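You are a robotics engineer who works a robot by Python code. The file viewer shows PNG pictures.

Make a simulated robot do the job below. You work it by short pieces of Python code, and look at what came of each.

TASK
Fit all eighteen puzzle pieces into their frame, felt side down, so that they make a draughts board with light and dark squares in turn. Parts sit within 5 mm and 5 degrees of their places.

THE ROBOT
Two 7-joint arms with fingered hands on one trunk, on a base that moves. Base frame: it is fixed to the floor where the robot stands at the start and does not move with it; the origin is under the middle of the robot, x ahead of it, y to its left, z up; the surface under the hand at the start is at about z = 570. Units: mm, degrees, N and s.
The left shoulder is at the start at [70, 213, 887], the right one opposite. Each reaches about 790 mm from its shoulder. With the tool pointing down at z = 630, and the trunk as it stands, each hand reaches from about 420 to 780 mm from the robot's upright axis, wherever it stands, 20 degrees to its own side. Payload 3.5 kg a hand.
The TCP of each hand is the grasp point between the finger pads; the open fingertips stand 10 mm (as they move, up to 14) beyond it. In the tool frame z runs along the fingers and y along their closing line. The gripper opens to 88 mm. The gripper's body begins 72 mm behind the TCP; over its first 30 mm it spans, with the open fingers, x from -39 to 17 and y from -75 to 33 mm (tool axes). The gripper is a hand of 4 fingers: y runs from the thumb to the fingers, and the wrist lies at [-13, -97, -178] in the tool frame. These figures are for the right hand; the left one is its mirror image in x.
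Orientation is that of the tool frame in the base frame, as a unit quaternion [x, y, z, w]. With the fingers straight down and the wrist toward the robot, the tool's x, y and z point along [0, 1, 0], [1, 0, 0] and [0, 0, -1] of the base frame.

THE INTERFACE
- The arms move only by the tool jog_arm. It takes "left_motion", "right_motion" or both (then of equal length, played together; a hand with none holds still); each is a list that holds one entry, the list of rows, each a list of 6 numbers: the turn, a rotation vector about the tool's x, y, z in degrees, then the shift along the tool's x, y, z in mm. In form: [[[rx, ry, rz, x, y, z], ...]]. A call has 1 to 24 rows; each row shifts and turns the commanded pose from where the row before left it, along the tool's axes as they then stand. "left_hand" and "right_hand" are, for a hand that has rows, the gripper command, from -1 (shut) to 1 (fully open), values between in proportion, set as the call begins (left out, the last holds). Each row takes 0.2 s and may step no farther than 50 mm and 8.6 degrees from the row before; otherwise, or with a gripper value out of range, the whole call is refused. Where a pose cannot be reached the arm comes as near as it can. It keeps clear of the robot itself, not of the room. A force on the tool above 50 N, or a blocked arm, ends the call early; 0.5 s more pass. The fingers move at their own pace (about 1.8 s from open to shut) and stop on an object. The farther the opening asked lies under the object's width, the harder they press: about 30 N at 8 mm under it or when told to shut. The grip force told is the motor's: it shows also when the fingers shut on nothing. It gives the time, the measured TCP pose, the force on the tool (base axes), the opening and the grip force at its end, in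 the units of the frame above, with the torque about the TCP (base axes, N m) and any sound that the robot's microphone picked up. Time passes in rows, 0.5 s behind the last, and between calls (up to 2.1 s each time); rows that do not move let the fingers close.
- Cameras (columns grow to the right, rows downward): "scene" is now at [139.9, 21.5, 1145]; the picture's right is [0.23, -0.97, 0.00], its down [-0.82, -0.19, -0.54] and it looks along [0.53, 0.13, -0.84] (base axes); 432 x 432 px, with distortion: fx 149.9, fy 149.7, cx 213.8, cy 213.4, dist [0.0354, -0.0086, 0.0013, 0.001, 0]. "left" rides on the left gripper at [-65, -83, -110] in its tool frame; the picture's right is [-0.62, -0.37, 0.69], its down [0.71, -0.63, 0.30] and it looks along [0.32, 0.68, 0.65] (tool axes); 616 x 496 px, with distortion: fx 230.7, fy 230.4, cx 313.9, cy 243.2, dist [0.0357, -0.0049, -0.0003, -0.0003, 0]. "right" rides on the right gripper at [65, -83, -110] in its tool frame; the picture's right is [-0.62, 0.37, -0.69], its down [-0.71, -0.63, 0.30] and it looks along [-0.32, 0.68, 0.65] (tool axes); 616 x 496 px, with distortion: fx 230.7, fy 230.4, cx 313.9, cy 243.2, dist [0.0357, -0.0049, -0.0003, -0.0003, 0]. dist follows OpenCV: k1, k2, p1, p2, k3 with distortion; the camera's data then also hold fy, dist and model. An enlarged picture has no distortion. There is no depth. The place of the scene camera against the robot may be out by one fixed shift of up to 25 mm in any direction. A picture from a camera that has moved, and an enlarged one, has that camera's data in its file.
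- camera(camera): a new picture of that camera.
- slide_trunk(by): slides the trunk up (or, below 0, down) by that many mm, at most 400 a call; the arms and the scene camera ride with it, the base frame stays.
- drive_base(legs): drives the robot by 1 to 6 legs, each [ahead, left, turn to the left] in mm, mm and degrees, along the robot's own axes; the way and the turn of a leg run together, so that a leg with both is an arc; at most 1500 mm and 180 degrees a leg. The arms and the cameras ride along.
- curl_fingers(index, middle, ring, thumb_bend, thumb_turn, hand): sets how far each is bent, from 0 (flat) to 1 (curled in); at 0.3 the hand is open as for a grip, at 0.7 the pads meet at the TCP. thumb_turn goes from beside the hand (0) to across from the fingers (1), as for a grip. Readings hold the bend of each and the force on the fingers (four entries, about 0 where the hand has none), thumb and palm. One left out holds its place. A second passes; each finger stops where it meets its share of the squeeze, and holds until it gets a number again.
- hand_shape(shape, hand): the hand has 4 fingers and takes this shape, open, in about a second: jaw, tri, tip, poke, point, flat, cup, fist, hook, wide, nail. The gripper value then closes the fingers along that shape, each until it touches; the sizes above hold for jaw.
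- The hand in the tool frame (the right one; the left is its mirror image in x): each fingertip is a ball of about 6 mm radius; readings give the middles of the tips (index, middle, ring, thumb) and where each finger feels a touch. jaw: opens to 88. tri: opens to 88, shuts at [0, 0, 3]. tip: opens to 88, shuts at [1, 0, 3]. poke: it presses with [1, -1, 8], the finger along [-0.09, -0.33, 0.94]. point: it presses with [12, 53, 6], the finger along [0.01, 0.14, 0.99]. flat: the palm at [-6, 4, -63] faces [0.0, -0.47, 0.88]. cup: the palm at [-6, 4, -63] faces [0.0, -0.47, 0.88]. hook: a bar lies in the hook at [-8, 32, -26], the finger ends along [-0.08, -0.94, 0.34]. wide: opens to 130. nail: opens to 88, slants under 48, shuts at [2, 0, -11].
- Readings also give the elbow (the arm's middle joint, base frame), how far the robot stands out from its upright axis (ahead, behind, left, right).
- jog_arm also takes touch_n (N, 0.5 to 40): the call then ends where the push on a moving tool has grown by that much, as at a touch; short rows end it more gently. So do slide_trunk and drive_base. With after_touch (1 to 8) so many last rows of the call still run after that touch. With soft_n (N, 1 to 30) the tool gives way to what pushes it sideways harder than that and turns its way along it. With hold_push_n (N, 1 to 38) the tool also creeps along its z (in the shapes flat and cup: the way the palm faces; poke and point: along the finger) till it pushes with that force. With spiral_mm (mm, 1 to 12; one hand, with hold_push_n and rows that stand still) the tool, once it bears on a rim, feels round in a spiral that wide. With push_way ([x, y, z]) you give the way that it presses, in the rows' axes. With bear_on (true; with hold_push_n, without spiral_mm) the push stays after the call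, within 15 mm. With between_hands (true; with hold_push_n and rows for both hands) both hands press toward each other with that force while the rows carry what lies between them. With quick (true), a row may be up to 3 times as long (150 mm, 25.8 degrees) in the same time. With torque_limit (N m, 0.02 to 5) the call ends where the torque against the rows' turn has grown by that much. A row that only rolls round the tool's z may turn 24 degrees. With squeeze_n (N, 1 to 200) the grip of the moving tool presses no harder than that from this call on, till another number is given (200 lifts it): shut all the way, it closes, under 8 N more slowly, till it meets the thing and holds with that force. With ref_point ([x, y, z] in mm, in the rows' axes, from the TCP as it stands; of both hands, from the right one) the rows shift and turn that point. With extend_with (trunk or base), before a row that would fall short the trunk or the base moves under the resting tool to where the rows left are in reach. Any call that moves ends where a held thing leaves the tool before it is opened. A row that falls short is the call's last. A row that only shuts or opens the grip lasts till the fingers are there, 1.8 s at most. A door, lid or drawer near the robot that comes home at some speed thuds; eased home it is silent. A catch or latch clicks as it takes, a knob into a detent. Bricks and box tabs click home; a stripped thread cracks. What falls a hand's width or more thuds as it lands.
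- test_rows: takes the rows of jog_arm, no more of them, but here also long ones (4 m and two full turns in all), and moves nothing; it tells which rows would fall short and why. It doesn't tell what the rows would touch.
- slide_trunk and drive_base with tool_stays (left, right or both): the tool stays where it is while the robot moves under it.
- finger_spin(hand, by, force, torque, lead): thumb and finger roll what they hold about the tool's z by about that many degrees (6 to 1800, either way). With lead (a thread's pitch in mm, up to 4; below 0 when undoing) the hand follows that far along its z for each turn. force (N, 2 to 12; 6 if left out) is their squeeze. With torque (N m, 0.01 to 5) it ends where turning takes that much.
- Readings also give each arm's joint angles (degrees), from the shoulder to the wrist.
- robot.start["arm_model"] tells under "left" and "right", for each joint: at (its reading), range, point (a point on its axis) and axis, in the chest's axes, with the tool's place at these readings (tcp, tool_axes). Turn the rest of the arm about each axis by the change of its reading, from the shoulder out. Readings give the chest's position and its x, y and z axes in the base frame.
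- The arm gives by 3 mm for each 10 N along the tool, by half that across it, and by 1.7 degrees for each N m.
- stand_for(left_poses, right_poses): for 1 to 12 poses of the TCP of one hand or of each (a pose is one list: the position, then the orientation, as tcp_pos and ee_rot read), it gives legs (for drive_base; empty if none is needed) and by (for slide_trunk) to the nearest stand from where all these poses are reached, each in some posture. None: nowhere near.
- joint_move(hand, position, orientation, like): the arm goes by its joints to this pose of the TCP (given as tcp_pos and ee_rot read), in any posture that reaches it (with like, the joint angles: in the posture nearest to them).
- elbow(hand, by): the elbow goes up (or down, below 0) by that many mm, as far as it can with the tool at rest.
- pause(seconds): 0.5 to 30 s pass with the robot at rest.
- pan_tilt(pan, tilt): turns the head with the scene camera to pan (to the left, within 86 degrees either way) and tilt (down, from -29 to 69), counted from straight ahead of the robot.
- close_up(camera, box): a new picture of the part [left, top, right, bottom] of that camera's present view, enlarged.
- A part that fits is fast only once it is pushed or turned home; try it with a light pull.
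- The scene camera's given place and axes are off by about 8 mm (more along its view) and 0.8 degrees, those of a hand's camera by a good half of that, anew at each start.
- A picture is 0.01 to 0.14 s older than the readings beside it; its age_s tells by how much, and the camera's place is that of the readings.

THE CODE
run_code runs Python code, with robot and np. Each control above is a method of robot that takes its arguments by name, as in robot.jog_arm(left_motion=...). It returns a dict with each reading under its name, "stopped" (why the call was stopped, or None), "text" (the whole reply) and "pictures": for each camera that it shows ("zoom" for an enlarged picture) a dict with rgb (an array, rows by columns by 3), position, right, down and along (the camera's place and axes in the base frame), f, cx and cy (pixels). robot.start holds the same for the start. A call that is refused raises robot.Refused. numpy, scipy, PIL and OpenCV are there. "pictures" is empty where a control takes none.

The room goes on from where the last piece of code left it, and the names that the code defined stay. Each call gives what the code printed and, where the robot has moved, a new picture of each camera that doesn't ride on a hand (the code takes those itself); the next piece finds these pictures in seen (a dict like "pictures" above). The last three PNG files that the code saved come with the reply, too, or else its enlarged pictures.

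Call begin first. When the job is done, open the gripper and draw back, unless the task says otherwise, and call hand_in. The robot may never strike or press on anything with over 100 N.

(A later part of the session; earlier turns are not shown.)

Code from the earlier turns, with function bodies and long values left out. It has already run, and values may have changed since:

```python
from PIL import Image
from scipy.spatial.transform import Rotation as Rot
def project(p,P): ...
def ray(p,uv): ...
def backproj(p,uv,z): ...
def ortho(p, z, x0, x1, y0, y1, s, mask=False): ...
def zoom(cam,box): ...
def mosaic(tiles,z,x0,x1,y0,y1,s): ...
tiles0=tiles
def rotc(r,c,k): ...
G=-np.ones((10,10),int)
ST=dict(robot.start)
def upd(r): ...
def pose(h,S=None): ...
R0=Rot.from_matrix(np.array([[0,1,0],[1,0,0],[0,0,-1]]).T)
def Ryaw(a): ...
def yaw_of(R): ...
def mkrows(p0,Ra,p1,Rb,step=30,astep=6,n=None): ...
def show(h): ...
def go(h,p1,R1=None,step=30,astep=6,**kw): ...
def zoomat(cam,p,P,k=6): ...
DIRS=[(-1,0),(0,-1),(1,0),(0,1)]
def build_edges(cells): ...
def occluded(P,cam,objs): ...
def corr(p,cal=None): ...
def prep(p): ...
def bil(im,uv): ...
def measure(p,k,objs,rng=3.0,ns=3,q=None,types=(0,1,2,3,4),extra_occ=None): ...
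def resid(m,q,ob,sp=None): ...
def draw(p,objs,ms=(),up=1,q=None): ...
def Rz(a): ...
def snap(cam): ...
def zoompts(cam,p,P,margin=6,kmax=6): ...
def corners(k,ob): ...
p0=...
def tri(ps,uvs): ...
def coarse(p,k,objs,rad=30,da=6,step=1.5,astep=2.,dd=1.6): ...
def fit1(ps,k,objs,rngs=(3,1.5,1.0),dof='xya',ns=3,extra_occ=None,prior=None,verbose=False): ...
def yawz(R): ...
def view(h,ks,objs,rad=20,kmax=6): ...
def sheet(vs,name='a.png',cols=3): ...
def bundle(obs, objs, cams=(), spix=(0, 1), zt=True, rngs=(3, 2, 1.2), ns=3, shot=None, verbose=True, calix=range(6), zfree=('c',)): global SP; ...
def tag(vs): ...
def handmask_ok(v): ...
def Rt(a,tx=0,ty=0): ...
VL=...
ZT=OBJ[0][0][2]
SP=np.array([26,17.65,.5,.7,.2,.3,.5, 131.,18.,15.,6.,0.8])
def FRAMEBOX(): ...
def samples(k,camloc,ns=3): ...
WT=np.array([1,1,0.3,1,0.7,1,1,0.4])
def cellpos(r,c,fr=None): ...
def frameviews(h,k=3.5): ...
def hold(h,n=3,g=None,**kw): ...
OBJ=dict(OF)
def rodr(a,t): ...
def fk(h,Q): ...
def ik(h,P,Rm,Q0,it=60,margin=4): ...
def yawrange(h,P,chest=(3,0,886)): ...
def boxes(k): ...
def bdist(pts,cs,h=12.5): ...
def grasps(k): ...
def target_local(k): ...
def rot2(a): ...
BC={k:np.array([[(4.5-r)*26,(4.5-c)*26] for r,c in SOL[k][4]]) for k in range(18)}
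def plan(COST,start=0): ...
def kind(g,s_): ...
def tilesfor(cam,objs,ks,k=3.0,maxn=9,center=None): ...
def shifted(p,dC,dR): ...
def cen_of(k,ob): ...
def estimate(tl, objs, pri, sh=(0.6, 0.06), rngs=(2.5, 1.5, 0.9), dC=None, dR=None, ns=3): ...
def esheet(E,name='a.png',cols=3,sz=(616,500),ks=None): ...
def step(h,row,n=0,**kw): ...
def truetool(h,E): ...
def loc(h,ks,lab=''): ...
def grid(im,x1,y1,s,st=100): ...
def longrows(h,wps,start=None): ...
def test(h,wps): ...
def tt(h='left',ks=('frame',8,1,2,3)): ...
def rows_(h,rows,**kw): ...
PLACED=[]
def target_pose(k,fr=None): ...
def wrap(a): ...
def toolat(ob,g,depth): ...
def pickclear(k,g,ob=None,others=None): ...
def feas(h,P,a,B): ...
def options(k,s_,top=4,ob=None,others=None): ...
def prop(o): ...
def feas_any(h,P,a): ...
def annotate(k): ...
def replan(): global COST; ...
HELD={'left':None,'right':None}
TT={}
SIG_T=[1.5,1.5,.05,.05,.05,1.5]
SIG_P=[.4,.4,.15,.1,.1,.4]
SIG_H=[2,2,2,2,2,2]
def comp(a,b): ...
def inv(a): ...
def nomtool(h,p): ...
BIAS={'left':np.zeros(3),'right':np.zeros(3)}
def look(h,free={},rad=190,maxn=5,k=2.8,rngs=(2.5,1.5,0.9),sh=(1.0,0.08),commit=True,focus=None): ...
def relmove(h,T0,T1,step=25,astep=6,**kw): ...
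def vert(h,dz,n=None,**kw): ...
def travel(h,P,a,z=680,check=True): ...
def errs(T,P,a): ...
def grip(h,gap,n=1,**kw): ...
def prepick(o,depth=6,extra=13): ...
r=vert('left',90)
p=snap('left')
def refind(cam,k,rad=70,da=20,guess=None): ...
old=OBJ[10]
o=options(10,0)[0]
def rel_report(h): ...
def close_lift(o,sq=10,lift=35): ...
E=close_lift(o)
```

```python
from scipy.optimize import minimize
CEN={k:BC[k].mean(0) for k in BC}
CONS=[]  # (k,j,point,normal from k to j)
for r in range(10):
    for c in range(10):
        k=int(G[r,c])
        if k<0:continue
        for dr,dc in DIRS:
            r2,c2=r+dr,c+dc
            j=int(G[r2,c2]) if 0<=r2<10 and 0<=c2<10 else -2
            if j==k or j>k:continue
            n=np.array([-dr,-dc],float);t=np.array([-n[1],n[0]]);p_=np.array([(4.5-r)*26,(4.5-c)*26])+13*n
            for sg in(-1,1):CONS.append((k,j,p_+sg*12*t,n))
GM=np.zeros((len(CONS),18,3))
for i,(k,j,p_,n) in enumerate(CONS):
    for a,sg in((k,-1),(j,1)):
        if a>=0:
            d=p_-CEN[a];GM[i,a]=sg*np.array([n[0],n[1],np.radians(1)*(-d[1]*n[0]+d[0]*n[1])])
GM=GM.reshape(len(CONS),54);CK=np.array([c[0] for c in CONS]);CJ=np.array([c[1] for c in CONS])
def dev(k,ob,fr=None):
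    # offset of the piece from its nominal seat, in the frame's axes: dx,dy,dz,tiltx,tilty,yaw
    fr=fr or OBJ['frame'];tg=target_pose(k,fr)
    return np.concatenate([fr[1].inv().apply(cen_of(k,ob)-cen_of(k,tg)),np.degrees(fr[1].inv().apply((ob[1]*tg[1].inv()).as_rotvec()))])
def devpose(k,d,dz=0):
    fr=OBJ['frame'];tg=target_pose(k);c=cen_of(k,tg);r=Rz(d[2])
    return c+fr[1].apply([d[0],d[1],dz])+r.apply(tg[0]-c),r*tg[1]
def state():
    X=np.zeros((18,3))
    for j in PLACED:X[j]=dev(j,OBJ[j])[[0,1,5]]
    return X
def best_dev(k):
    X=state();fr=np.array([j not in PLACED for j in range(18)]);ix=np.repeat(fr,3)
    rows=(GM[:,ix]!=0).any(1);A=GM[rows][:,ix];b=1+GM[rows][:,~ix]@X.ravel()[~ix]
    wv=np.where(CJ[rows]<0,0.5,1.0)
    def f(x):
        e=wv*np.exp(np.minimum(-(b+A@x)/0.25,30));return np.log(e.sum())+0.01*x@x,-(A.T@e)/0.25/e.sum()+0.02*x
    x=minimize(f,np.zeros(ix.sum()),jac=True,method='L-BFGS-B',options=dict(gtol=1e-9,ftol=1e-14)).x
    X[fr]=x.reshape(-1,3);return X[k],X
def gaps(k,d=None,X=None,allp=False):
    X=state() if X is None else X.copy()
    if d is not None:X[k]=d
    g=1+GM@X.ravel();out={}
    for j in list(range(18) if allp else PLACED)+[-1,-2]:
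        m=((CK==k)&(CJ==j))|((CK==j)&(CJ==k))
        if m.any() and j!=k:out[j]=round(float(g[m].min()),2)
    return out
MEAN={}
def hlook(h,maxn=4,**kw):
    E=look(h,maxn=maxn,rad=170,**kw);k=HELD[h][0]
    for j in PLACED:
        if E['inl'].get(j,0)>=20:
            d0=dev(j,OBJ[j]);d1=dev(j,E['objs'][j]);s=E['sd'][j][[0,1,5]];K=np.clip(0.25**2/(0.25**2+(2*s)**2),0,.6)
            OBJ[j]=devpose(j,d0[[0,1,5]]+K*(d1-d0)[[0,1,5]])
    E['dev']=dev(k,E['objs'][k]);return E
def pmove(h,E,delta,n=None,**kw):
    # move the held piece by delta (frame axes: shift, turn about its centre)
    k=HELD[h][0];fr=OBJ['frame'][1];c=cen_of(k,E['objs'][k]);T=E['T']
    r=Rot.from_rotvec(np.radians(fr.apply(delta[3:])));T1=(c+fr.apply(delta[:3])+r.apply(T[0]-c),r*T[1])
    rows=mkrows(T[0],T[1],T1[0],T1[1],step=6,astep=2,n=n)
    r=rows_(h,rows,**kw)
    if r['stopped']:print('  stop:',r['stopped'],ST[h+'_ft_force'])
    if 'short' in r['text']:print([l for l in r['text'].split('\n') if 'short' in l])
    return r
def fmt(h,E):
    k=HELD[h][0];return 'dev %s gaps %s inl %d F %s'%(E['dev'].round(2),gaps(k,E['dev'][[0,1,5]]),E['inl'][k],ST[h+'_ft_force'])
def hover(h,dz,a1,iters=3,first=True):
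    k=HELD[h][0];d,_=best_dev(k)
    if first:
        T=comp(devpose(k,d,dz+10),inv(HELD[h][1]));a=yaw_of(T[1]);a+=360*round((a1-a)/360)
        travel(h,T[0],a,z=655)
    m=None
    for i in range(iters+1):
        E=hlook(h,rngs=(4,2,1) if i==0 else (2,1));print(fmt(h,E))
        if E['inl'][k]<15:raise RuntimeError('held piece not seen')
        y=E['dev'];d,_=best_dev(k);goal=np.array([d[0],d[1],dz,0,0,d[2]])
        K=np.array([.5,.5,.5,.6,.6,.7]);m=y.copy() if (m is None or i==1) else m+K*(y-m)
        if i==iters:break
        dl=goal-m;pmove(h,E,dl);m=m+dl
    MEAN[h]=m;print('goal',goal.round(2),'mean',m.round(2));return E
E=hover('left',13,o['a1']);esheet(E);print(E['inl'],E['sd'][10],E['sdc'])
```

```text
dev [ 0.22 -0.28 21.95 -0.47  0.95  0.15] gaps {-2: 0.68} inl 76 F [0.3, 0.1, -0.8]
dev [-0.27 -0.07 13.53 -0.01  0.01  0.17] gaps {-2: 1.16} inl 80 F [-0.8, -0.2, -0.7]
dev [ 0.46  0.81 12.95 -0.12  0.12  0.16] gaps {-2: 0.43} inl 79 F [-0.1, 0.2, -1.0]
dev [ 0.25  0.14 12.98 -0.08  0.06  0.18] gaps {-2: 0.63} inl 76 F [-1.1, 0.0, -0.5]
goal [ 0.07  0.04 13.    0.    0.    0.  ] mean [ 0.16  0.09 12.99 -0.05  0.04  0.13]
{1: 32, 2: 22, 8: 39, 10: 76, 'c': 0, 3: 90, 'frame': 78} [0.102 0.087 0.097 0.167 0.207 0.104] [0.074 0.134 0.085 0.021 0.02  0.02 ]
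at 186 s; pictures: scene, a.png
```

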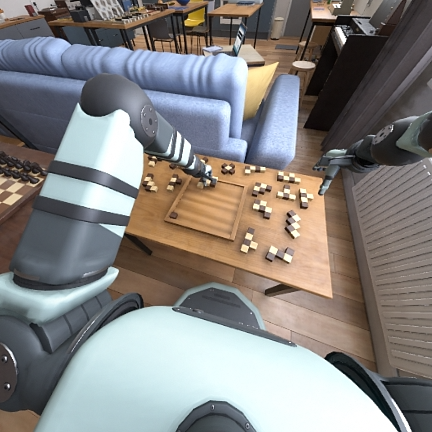

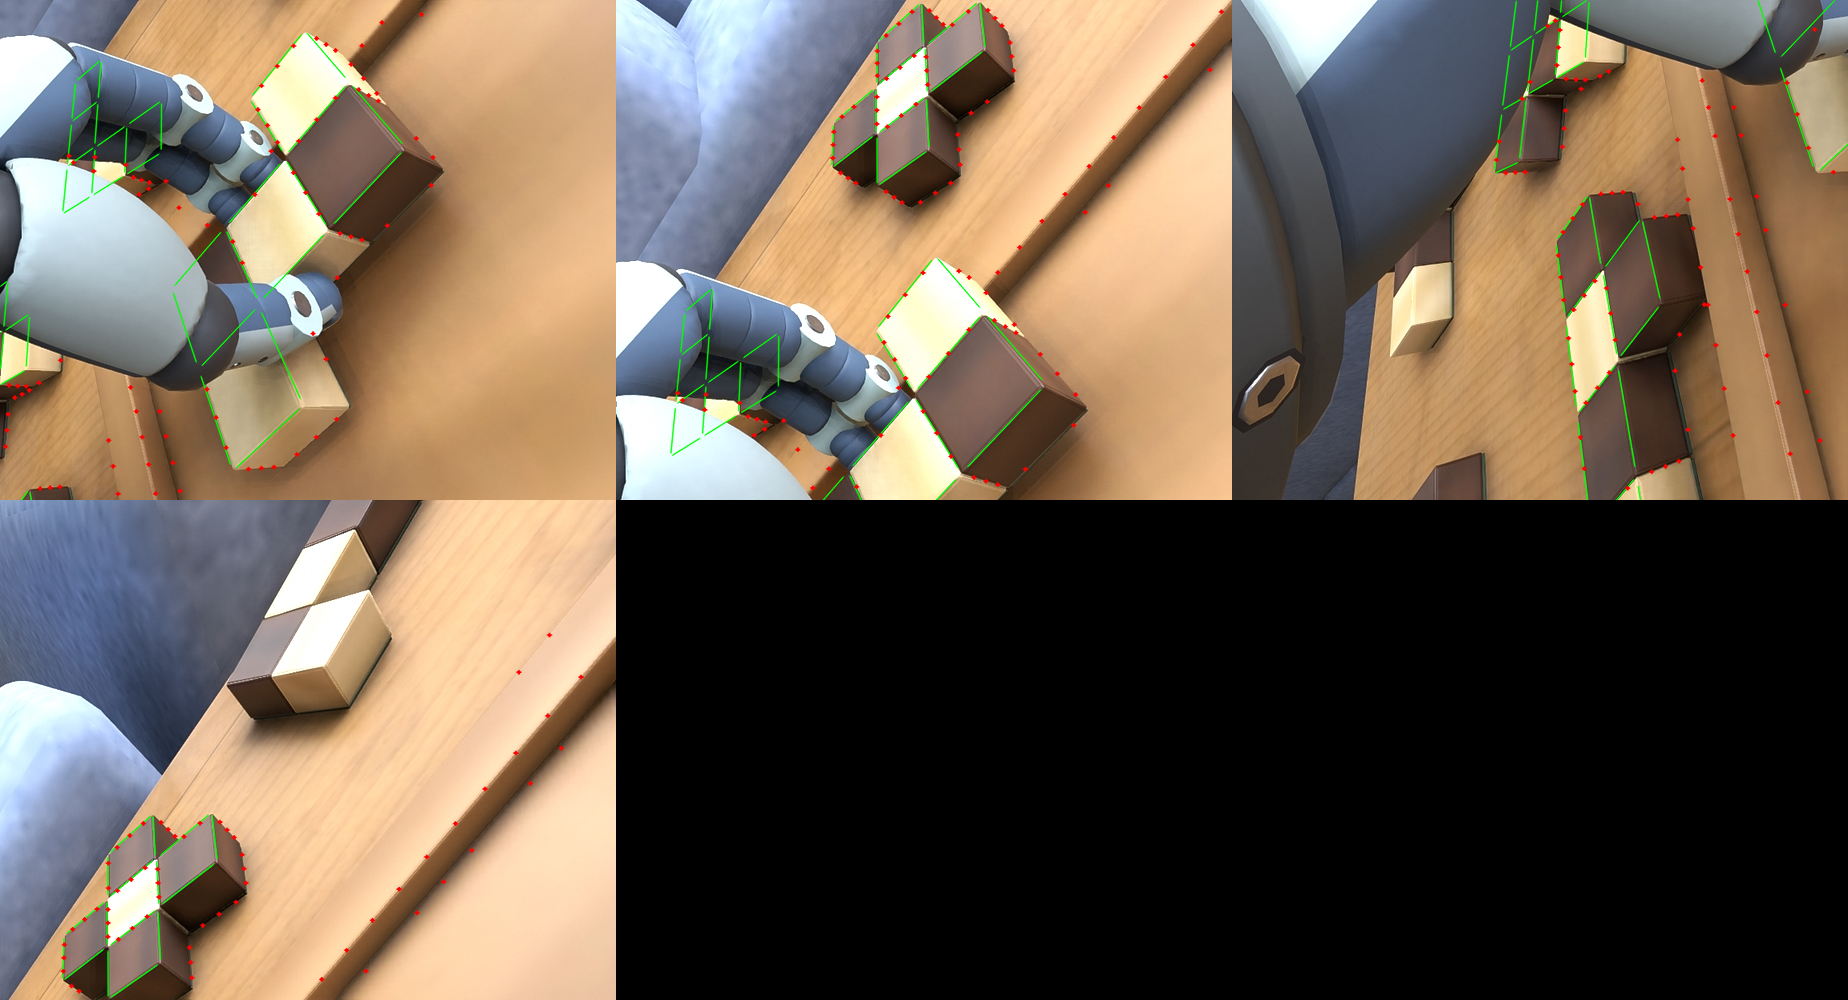

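```python
_look=look
def look(h,free={},**kw):
    return _look(h,free=free,**kw)
def look(h,free={},rad=190,maxn=5,k=2.8,rngs=(2.5,1.5,0.9),sh=(1.2,0.08),commit=True,focus=None):
    p=snap(h);T=nomtool(h,p);objs=dict(OBJ);pri={}
    T0=(T[0]+BIAS[h],T[1]);hk=HELD[h][0] if HELD[h] else None
    if hk is not None:objs[hk]=comp(T0,HELD[h][1])
    c=T[0] if focus is None else np.array(focus,float)
    oth=HELD['left' if h=='right' else 'right']
    if oth:objs.pop(oth[0])
    for j in objs:
        if j=='frame':pri[j]=None
        elif j=='c':
            if np.linalg.norm(cen_of(j,objs[j])[:2]-c[:2])<rad+60:pri[j]=[.2,.2,.3,.05,.05,.1]
        elif j==hk or np.linalg.norm(cen_of(j,objs[j])[:2]-c[:2])<rad+60:pri[j]=SIG_P if j in PLACED else [.5,.5,.1,.05,.05,.3]
    pri.update(free);tl=[]
    if hk is not None:
        pri[hk]=SIG_H
        tl=[zoompts(h,p,corners(hk,objs[hk]),margin=10)]
    tl+=tilesfor(h,objs,[j for j in pri if j!=hk],k=k,maxn=maxn,center=(c,rad))[1]
    E=estimate(tl,objs,pri,sh=sh,rngs=rngs,dC=BIAS[h]);E['T']=TT[h]=truetool(h,E);E['p']=p
    if commit:
        for j in pri:
            if pri[j] is not None and E['inl'][j]>=10 and (j in free or j==hk):OBJ[j]=E['objs'][j]
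        if hk is not None and E['inl'][hk]>=12:HELD[h]=(hk,comp(inv(E['T']),E['objs'][hk]))
    return E
def down(h,E,dz,touch=2.5,n=None,K=np.array([.5,.5,.5,.6,.6,.7]),off=(0,0)):
    k=HELD[h][0];d,_=best_dev(k);goal=np.array([d[0]+off[0],d[1]+off[1],dz,0,0,d[2]]);m=MEAN[h];dl=goal-m
    kw=dict(touch_n=touch) if touch else {}
    r=pmove(h,E,dl,n=n or int(max(1,np.ceil(abs(dl[2])/2))),**kw);m=m+dl
    E=hlook(h,rngs=(3,1.6,0.9));print('to %.1f:'%dz,fmt(h,E))
    MEAN[h]=E['dev'].copy() if r['stopped'] else m+K*(E['dev']-m);E['stopped']=r['stopped'];E['err']=E['dev']-goal
    return E
E=down('left',E,7);E=down('left',E,2.5);E=down('left',E,0.8)
```

```text
to 7.0: dev [-0.14  0.06  6.49  0.2   0.01 -0.2 ] gaps {-2: 1.19} inl 70 F [-0.4, -0.5, -0.3]
to 2.5: dev [-0.6   0.14  2.16  1.41  0.06 -0.3 ] gaps {-2: 1.67} inl 45 F [0.5, 0.8, 0.6]
to 0.8: dev [0.04 0.29 1.28 0.18 0.03 0.2 ] gaps {-2: 0.83} inl 43 F [0.0, -0.4, 1.7]
at 188 s; pictures: scene, 867_zoom.png, 868_zoom.png, 869_zoom.png
```

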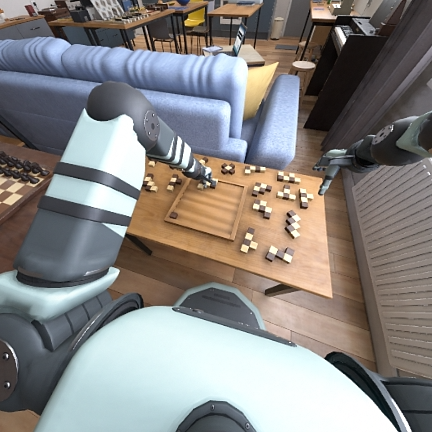

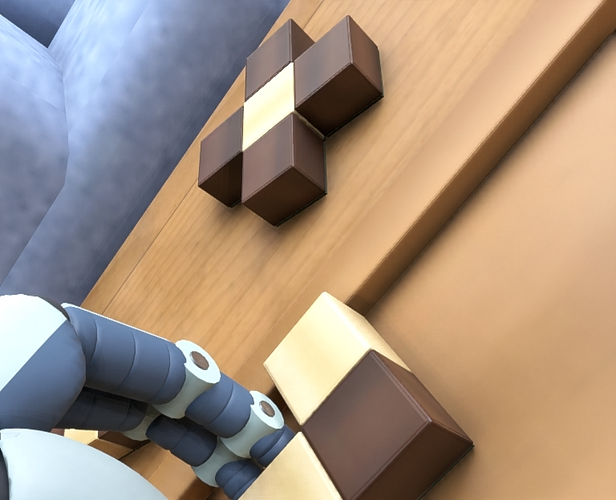

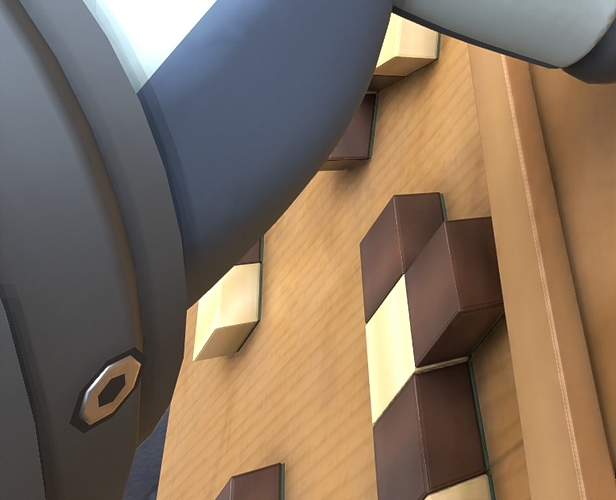

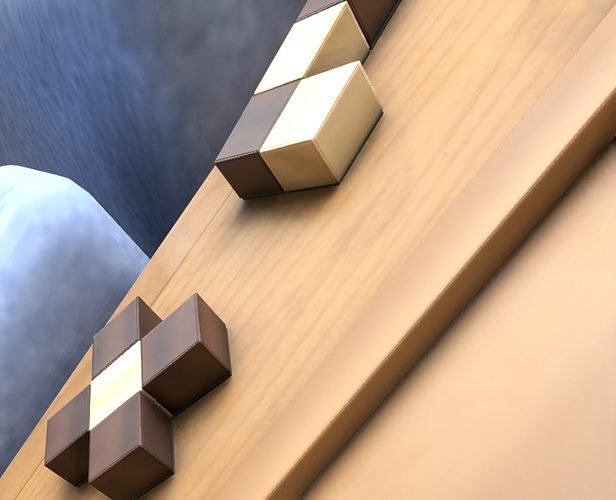

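```python
import inspect
def estimate(tl,objs,pri,sh=(0.6,0.06),rngs=(2.5,1.5,0.9),dC=None,dR=None,ns=3):
    objs0=dict(objs);objs=dict(objs);free=[k for k in pri if pri[k] is not None]
    I={k:6+6*i for i,k in enumerate(free)};n=6+6*len(free)
    dC=np.zeros(3) if dC is None else np.array(dC,float);dR=Rot.identity() if dR is None else dR
    pw=np.concatenate([1/np.array([sh[0]]*3+[np.radians(sh[1])]*3)**2]+[1/(np.array(pri[k])*[1,1,1,.01745,.01745,.01745])**2 for k in free])
    hk=[v[0] for v in HELD.values() if v]
    for rng in rngs:
        ms=[]
        for p in tl:
            q=shifted(p,dC,dR);q0=corr(p);h,w=p['rgb'].shape[:2]
            for k in pri:
                if k!='frame':
                    P=corners(k,objs[k])
                    if ((P-q['position'])@q['along']).max()<40:continue
                    uv=project(q,P)
                    if (uv.max(0)<0).any() or (uv.min(0)>[w,h]).any():continue
                m=measure(p,k,objs,rng,5 if k in hk else ns,q=q)
                if m is None:continue
                keep=np.ones(len(m['Y']),bool)
                if k=='frame':keep=m['Y']!=7
                elif k=='c':keep=(m['Y']!=2)
                elif objs[k][0][2]>ZT+5:
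                    # silhouettes seen against a neighbour close behind are the neighbour's edge as much as ours
                    pass
                if not keep.any():continue
                m={a:(b[keep] if isinstance(b,np.ndarray) else b) for a,b in m.items()}
                t=np.stack([-m['n'][:,1],m['n'][:,0]],1)
                mm=np.cross(ray(q0,m['f']),ray(q0,m['f']+t));mm/=np.linalg.norm(mm,axis=1,keepdims=True)
                mm*=np.sign((mm*(ray(q0,m['f']+m['n'])-ray(q0,m['f']))).sum(1))[:,None]
                m['m']=mm;m['L']=m['A']@SP;m['C']=q0['position']
                m['sig']=np.sqrt(0.12**2+(0.35/m['sc'])**2)/WT[m['Y']]*(1.4 if k=='frame' else 1)
                ms.append(m)
        for it in range(8):
            Hs=np.diag(pw);pv=np.concatenate([dC-BIAS.get(tl[0]['cam'],0),dR.as_rotvec()]+[np.concatenate([cen_of(k,objs[k])-cen_of(k,objs0[k]),(objs[k][1]*objs0[k][1].inv()).as_rotvec()]) for k in free]);g=pw*pv
            for m in ms:
                k=m['k'];P=objs[k][1].apply(m['L'])+objs[k][0];mm=dR.apply(m['m']);d=P-m['C']-dC
                e=(mm*d).sum(1);m['e']=e
                J=np.concatenate([-mm,-np.cross(d,mm)],1);ix=list(range(6))
                if k in I:
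                    J=np.concatenate([J,mm,np.cross(P-cen_of(k,objs[k]),mm)],1);ix+=list(range(I[k],I[k]+6))
                fs=np.maximum(1.5*m['sig'],rng/(3+it));w=1/(1+(e/fs)**2)**(1.5 if rng<1.1 else 1)/m['sig']**2
                Hs[np.ix_(ix,ix)]+=J.T@(J*w[:,None]);g[ix]+=J.T@(w*e)
            dx=-np.linalg.solve(Hs,g);dC=dC+dx[:3];dR=Rot.from_rotvec(dx[3:6])*dR
            for k in free:
                v=dx[I[k]:I[k]+6];c=cen_of(k,objs[k]);r=Rot.from_rotvec(v[3:])
                objs[k]=(c+v[:3]+r.apply(objs[k][0]-c),r*objs[k][1])
            if abs(dx).max()<2e-3:break
    Cv=np.linalg.inv(Hs);sd=np.sqrt(np.diag(Cv))*np.tile([1,1,1,57.3,57.3,57.3],n//6)
    inl={k:sum(int((abs(m['e'])<2.5*m['sig']).sum()) for m in ms if m['k']==k) for k in pri}
    tot={k:sum(len(m['e']) for m in ms if m['k']==k) for k in pri}
    return dict(objs=objs,dC=dC,dR=dR,ms=ms,inl=inl,tot=tot,sd={k:sd[I[k]:I[k]+6] for k in free},sdc=sd[:6],tl=tl)
E=hlook('left');print(fmt('left',E))
grip('left',25+9,n=2);print(ST['left_finger_gap'],ST['left_ft_force'])
E=hlook('left');print(fmt('left',E))
HELD['left']=None
vert('left',30)
E=look('left',free={10:[1,1,1,.5,.5,1]});print(dev(10,OBJ[10]),E['inl'],E['sd'][10],dev(10,OBJ[10]),E['objs']['c'][0]-OBJ['c'][0] if 'c' in E['inl'] else '')
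esheet(E)
```

```text
dev [ 0.06  0.35  1.3   0.25 -0.01  0.16] gaps {-2: 0.83} inl 108 F [0.0, -0.4, 1.7]
33.7 [0.4, -0.5, -0.4]
dev [0.12 0.37 1.24 0.25 0.05 0.18] gaps {-2: 0.76} inl 124 F [0.4, -0.5, -0.4]
[0.137 0.267 1.377 0.364 0.097 0.215] {1: 30, 2: 14, 8: 41, 10: 42, 'c': 0, 3: 49, 'frame': 58} [0.139 0.124 0.149 0.207 0.259 0.134] [0.137 0.267 1.377 0.364 0.097 0.215] [0. 0. 0.]
at 191 s; pictures: scene, a.png
```

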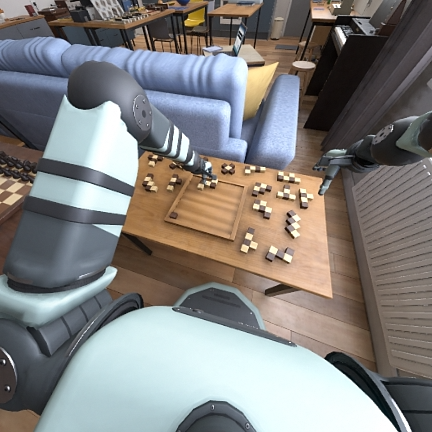

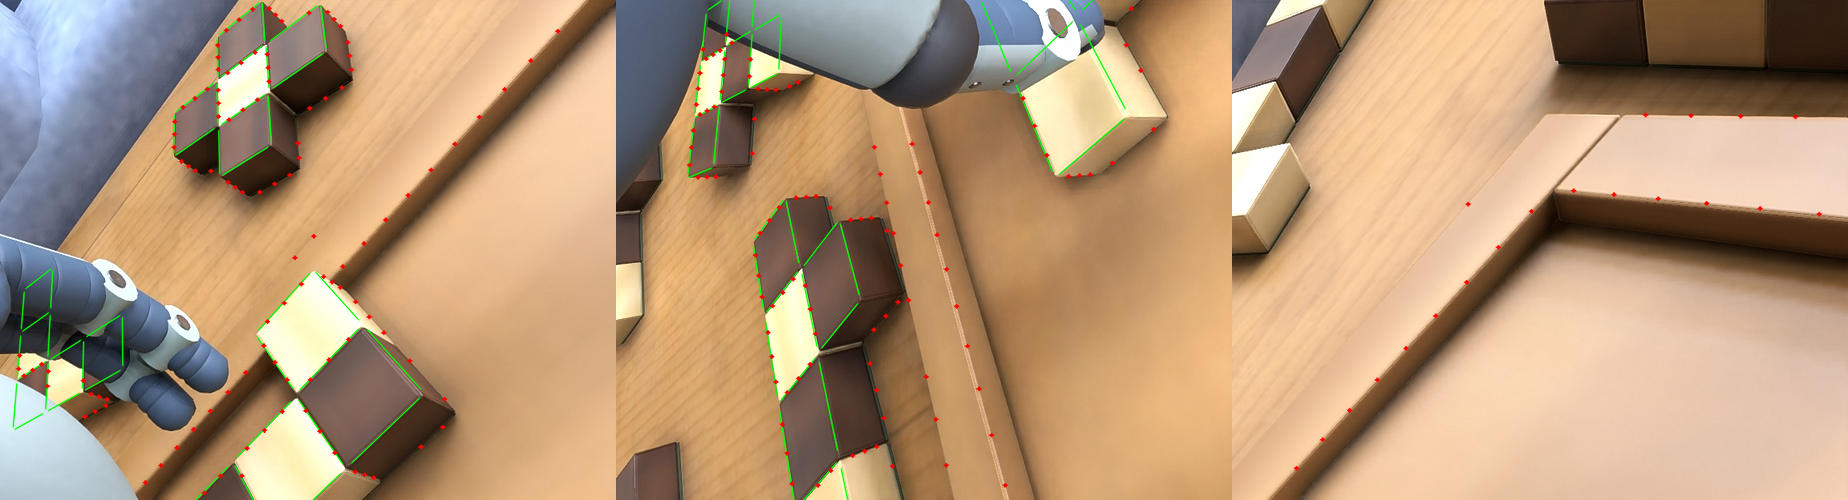

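```python
d10=dev(10,OBJ[10]);SP[10]=12.15;OBJ['c']=(cellpos(9,0),OBJ['frame'][1])
OBJ[10]=devpose(10,d10[[0,1,5]]);PLACED.append(10)
pl2=dict(p0);z_=VL[0]['p']
for a in('position','right','down','along'):pl2[a]=z_[a]
pl2['cam']='left';pl1=dict(p0,cam='left')
ps=snap('scene')
z=zoom('scene',[85,145,135,195]);z['cam']='scene';Image.fromarray(z['rgb']).resize((864,864)).save('b.png')
print('chess table corner',tri([corr(ps),corr(pl1),corr(pl2)],[(116,169),(314,346),(241,366)]), tri([corr(ps),corr(pl2)],[(116,169),(241,366)]))
print('sofa back corner',tri([corr(ps),corr(pl1),corr(pl2)],[(246,62),(335,30),(262,-8)]))
print('sofa arm corner',tri([corr(ps),corr(pl1),corr(pl2)],[(258,127),(420,52),(395,10)]))
order=replan()
```

```text
chess table corner [541.944 580.142 639.939] [588.056 619.431 605.321]
sofa back corner [1060.21   106.426  795.579]
sofa arm corner [956.579  -8.19  603.249]
[1, 3, 5, 8, 17, 4, 2, 14, 0, 15, 7, 9, 11, 6, 13, 16, 12] 14.9247922077775
next: {0: 0.18, 1: 0.0, 2: 0.14, 3: 0.0, 4: 0.64, 5: 0.0, 6: 1.67, 7: 1.57, 8: 0.0, 9: 0.74, 11: 0.08, 12: 0.41, 13: 0.7, 14: 0.53, 15: 0.18, 16: 0.87, 17: 0.36}
1 rim w 77 m 6.5 off 0 9 ang 270 rc [8.2 1. ] 0.39 ['left'] ['left']
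3 full w 77 m 3.2 off 0 0 ang 0 rc [4. 8.] 0.41 ['left', 'right'] ['left']
5 full w 25 m 5.0 off 7 -9 ang 90 rc [3.1 3. ] 0.11 ['right'] []
8 rim w 51 m 5.5 off 5 8 ang 270 rc [6.8 8.5] 0.07 ['left', 'right'] ['left', 'right']
17 full w 25 m 3.0 off -4 0 ang 0 rc [4.  0.8] 0.08 ['left', 'right'] ['right']
4 rim w 25 m 12.0 off 0 -5 ang 90 rc [1.8 0. ] 0.01 ['left', 'right'] ['right']
2 drop w 25 m 3.7 off 14 16 ang 270 rc [1.2 1. ] 0.4 ['left'] ['left']
14 rim w 51 m 6.2 off -3 -9 ang 90 rc [6.1 0.5] 0.05 ['left', 'right'] ['right']
0 full w 51 m 3.2 off 22 -22 ang 270 rc [7.  4.5] 0.81 ['left'] ['left']
15 full w 51 m 3.2 off -13 -13 ang 0 rc [7.5 7. ] 0.33 ['left', 'right'] ['right']
7 full w 77 m 3.2 off -17 -22 ang 0 rc [4. 6.] 0.97 ['left', 'right'] ['left']
9 full w 51 m 3.2 off -13 -9 ang 270 rc [1.  7.5] 0.28 ['left'] ['left']
11 rim w 77 m 4.5 off -11 9 ang 0 rc [1.  5.2] 0.56 ['left', 'right'] ['left', 'right']
6 drop w 25 m 12.7 off 0 0 ang 270 rc [4.5 5. ] 0.0 ['left'] ['left']
13 drop w 51 m 3.2 off -10 -8 ang 90 rc [2.  8.5] 0.21 ['right'] ['right']
16 rim w 25 m 3.7 off -20 5 ang 0 rc [9.  4.8] 0.49 ['left', 'right'] ['left', 'right']
12 drop w 25 m 3.7 off 14 0 ang 0 rc [8.  4.2] 0.28 ['left', 'right'] ['right']
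at 191 s; pictures: b.png
```

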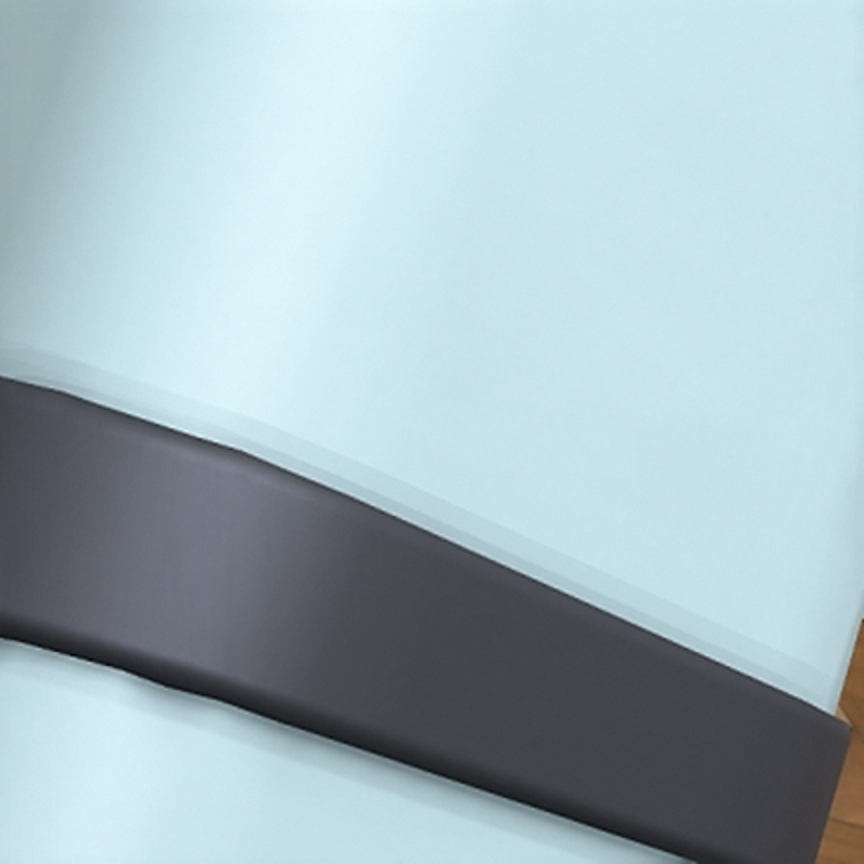

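```python
travel('left',[450,400,780],50);pa=snap('left')
travel('left',[600,300,740],70);pb=snap('left')
ps=snap('scene')
Image.fromarray(pa['rgb']).resize((1232,992),Image.BICUBIC).save('a.png');Image.fromarray(pb['rgb']).resize((1232,992),Image.BICUBIC).save('b.png')
```

```text
at 198 s; pictures: scene, a.png, b.png
```

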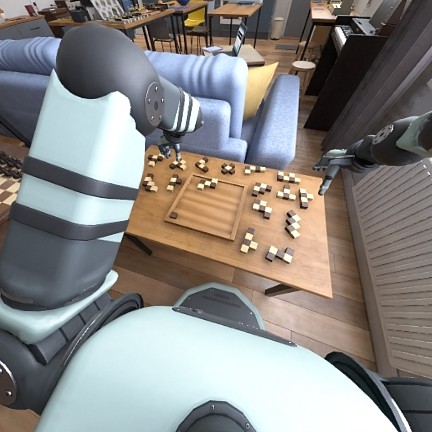

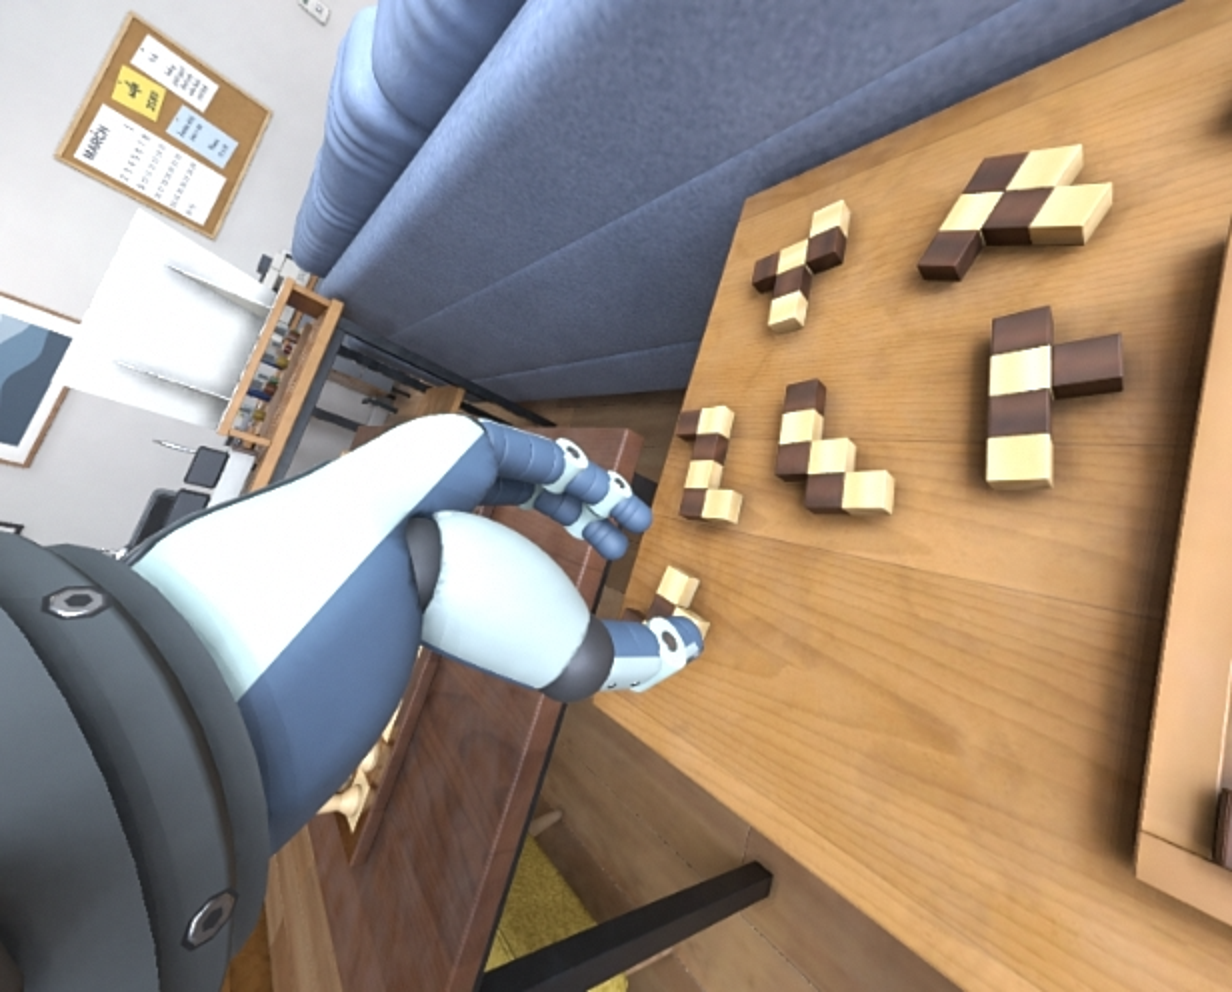

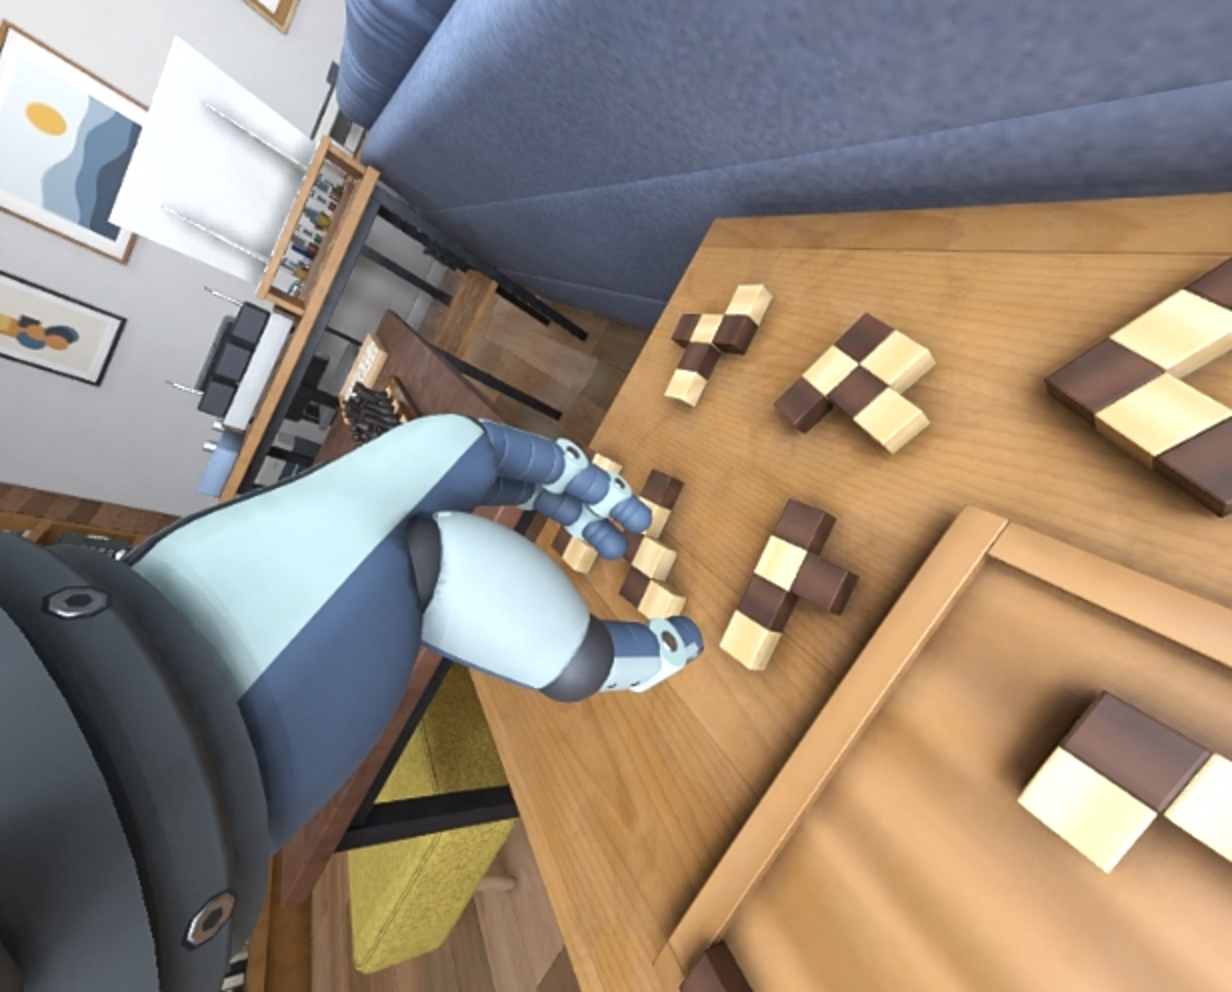

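```python
t_=tiles0[0];uv=project(t_,np.array([639,685,590.]))
Pc=tri([corr(t_),corr(pa)],[uv,(628/2,429/2)]);print('chess corner',Pc,project(corr(pa),Pc)*2,project(corr(pl2),Pc))
print('edge',backproj(corr(pa),np.array([[490/2,830/2],[362/2,860/2]]),Pc[2]))
travel('left',[500,330,760],0)
def drive(B):
    x,y,hd=ST['robot x, y, heading'];d=rot2(-hd)@(np.array(B,float)-[x,y])
    r=upd(robot.drive_base(legs=[[float(d[0]),float(d[1]),float(-hd if abs(hd)>1.5 else 0)]]));TT.clear()
    print('drive',r['stopped'],ST['robot x, y, heading'],ST['chest position'])
    if r['stopped']:raise RuntimeError(r['text'])
    return r
r=drive((0,100));r=drive((105,100));print(r['text'][-500:])
E=look('left',rad=260,rngs=(5,3,2,1),sh=(4,.3));print(E['dC'],np.degrees(E['dR'].as_rotvec()),E['inl']);esheet(E)
```

```text
chess corner [590.823 626.829 616.369] [627.895 428.968] [226.194 363.796]
edge [[215.536 668.933 616.369]
 [ 72.425 891.541 616.369]]
drive None [-3.3, 99.6, -0.0] [-0.1, 102.5, 886.2]
drive None [112.0, 101.6, 0.1] [109.8, 102.1, 885.8]
, 0.0, 0.1, 0.1, 0.1]
right_fingertips: [[5.3, 48.9, 2.3], [-8.9, 50.0, 3.1], [-22.6, 49.8, 0.6], [-0.5, -50.3, 1.1]]
right_joint angles: [153.4, 28.7, 31.4, 113.8, 40.7, -5.3, -14.8]
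right_elbow: [316.8, -236.2, 1113.9]
trunk travel left (down, up): [-450.0, 390.0]
robot x, y, heading: [112.0, 101.6, 0.1]
stands out: [586.0, 265.0, 393.0, 414.0]
chest position: [109.8, 102.1, 885.8]
chest axes: [[1.0, -0.0017, -0.0035], [0.0017, 1.0, -0.0002], [0.0035, 0.0002, 1.0]]
head pan, tilt: [13.4, 57.0]
[ 0.369  0.913 -0.978] [-0.163 -0.02  -0.104] {0: 58, 1: 120, 2: 45, 6: 66, 7: 104, 8: 67, 9: 0, 10: 4, 'c': 0, 'frame': 53}
at 205 s; pictures: scene, a.png
```

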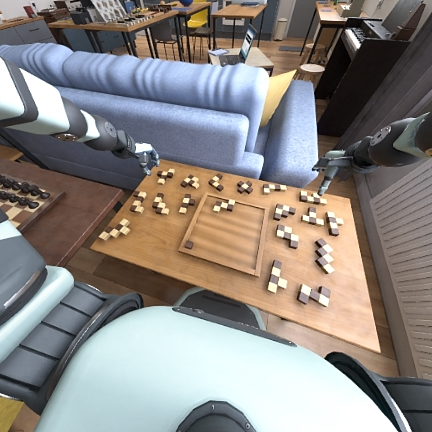

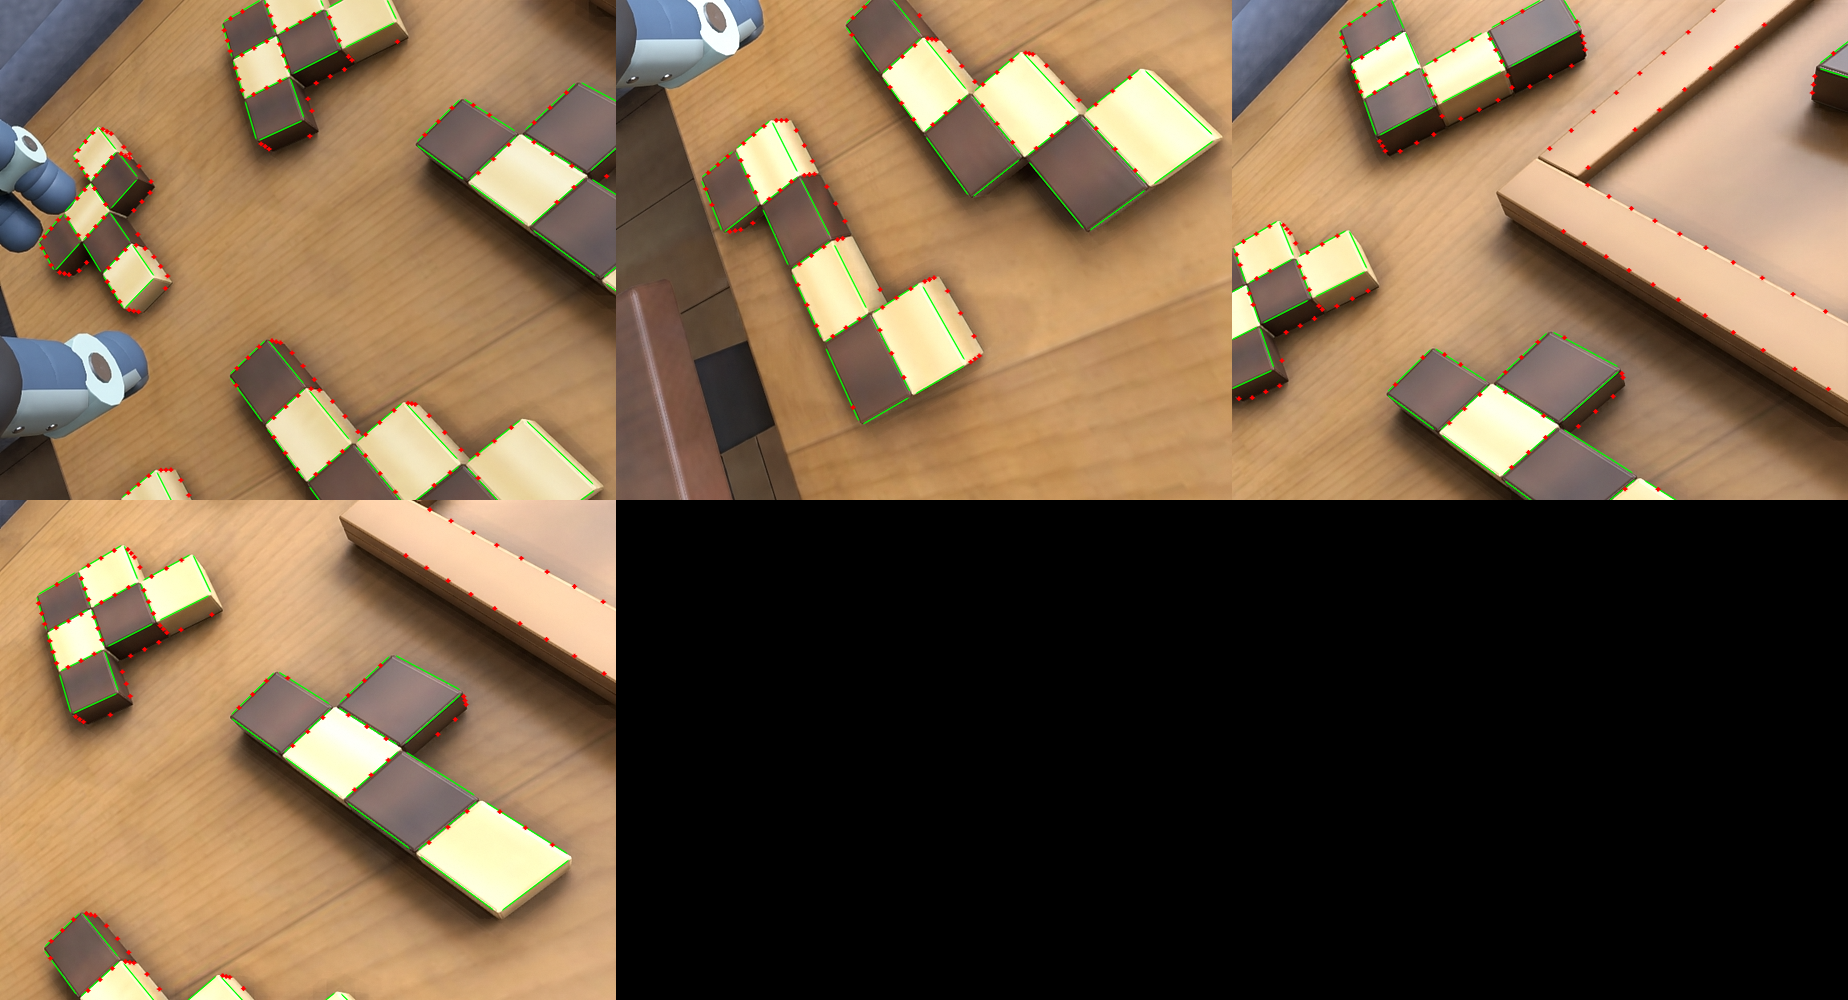

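```python
def smask():return sum(1<<k for k in PLACED)
def opts(k,top=4):
    oo=options(k,smask(),top,others=[j for j in range(18) if j not in PLACED])
    for o in oo:prop(o)
    return oo
def prepick(o,depth=6,extra=13):
    h,g=o['h'],o['g'];k=g['k']
    if ST[h+'_shape']!='tri':upd(robot.hand_shape(shape='tri',hand=h))
    grip(h,min(88,g['w']+extra))
    P,a=toolat(OBJ[k],g,depth);a=a+360*round((o['a0']-a)/360)
    travel(h,P+[0,0,32],a)
    for dz in(32,18,None):
        E=look(h,free={k:SIG_T},rngs=(3.5,2,1) if dz==32 else (2,1),maxn=3,rad=140)
        P,a=toolat(OBJ[k],g,depth);e=errs(E['T'],P,a)
        print('hover err',e.round(2),'inl',E['inl'][k],'dC',E['dC'].round(1))
        if E['inl'][k]<18:esheet(E);raise RuntimeError('piece not seen')
        if dz==32:relmove(h,E['T'],(P+[0,0,18],Ryaw(a)))
        elif dz==18:
            if abs(e[:2]).max()>1.5:relmove(h,E['T'],(P+[0,0,18],Ryaw(a)));E=look(h,free={k:SIG_T},rngs=(2,1),maxn=3,rad=140)
            r=relmove(h,E['T'],(P,Ryaw(a)),step=4,touch_n=4)
            if r['stopped']:raise RuntimeError('touch on the way down')
    for i in range(4):
        if abs(e[2])<(0.5 if depth<5.5 else 1.2) and abs(e[:2]).max()<1.0:break
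        relmove(h,E['T'],(P,Ryaw(a)));E=look(h,free={k:SIG_T},rngs=(2,1),maxn=2,rad=140)
        P,a=toolat(OBJ[k],g,depth);e=errs(E['T'],P,a);print('  err',e.round(2))
    return E
def settle(h,E,dz=0.5,tol=0.25,tries=10,ztol=0.7):
    k=HELD[h][0]
    for i in range(tries+1):
        d,_=best_dev(k);e=E['dev']-np.array([d[0],d[1],dz,0,0,d[2]]);t=tol+0.02*i
        if abs(e[:2]).max()<t and abs(e[5])<t+0.05 and e[2]<ztol:break
        if i==tries:break
        E=down(h,E,dz+(0.35 if i%2 else -0.35),touch=None,K=np.array([.45,.45,.45,.3,.3,.6]))
    return E
def release(h,o,extra=8,lift=35):
    k=HELD[h][0];grip(h,min(88,o['g']['w']+extra),n=2)
    HELD[h]=None;d=dev(k,OBJ[k]);OBJ[k]=devpose(k,d[[0,1,5]])
    vert(h,6,n=2);vert(h,lift-6)
    E=look(h,free={k:[1.5,1.5,1.5,1.5,1.5,1.5]},commit=False,rngs=(3,1.6,.9));d6=dev(k,E['objs'][k])
    E=look(h,free={k:[1,1,.15,.1,.1,1]},commit=False);d=dev(k,E['objs'][k])
    print('free fit',d6.round(2),'flat fit',d.round(2),'inl',E['inl'][k],'/',E['tot'][k],'sd',E['sd'][k][[0,1,5]].round(2))
    OBJ[k]=devpose(k,d[[0,1,5]])
    if k not in PLACED:PLACED.append(k)
    print('gaps',gaps(k));return E
o=opts(3)[0]
E=prepick(o,depth=7);E=close_lift(o);esheet(E)
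```

```text
left full cost 0.41 w 77 m 3.2 off 0 0 yaw -35->-5 cl 39 both [(110, 20), (110, 100)]
   left full cost 1.78 w 25 m 1.2 off -28 0 yaw -35->-5 cl 60 both [(110, 20), (110, 100)]
   right full cost 1.81 w 25 m 1.2 off -28 0 yaw 55->85 cl 46 both ([(110, 20), (110, 100), (110, 200)], [(0, 0), (0, 100), (0, 200), (-60, 0), (-60, 100), (-60, 200)])
   left rim cost 2.28 w 25 m 1.2 off 28 0 yaw -35->-5 cl 38 both [(110, 20)]
hover err [ -0.63  -0.05 -31.49  -0.12   0.14  -0.01] inl 50 dC [ 1.3 -0.6 -1. ]
hover err [  0.64   0.78 -16.89  -0.21  -0.02   0.01] inl 37 dC [ 0.9 -0.7  0.5]
hover err [ 0.48  0.27 -0.19  0.28 -0.06  0.12] inl 43 dC [ 1.6 -0.6  0.7]
in hand: cen [0.52 0.23 5.14] tilt [ 0.13 -0.3 ] yaw 0.12 gap 81.3 gf 0.1 [0.0, 0.1, 0.0, 0.1, 0.1, 0.0]
in hand: cen [ 0.46 -0.44  4.96] tilt [-0.   -0.44] yaw -0.12 gap 74.5 gf 10.0 [6.4, 3.6, 0.0, 0.1, 10.1, 0.0]
in hand: cen [ 0.58 -0.33  5.  ] tilt [ 0.06 -0.14] yaw -0.35 gap 74.2 gf 9.9 [6.4, 3.7, 0.1, 0.0, 10.1, 0.1]
{2: 29, 10: 0, 3: 53, 4: 46, 11: 10, 'frame': 6} [0.219 0.314 0.262 0.229 0.322 0.142] z 604.3408317534304
at 225 s; pictures: scene, a.png
```

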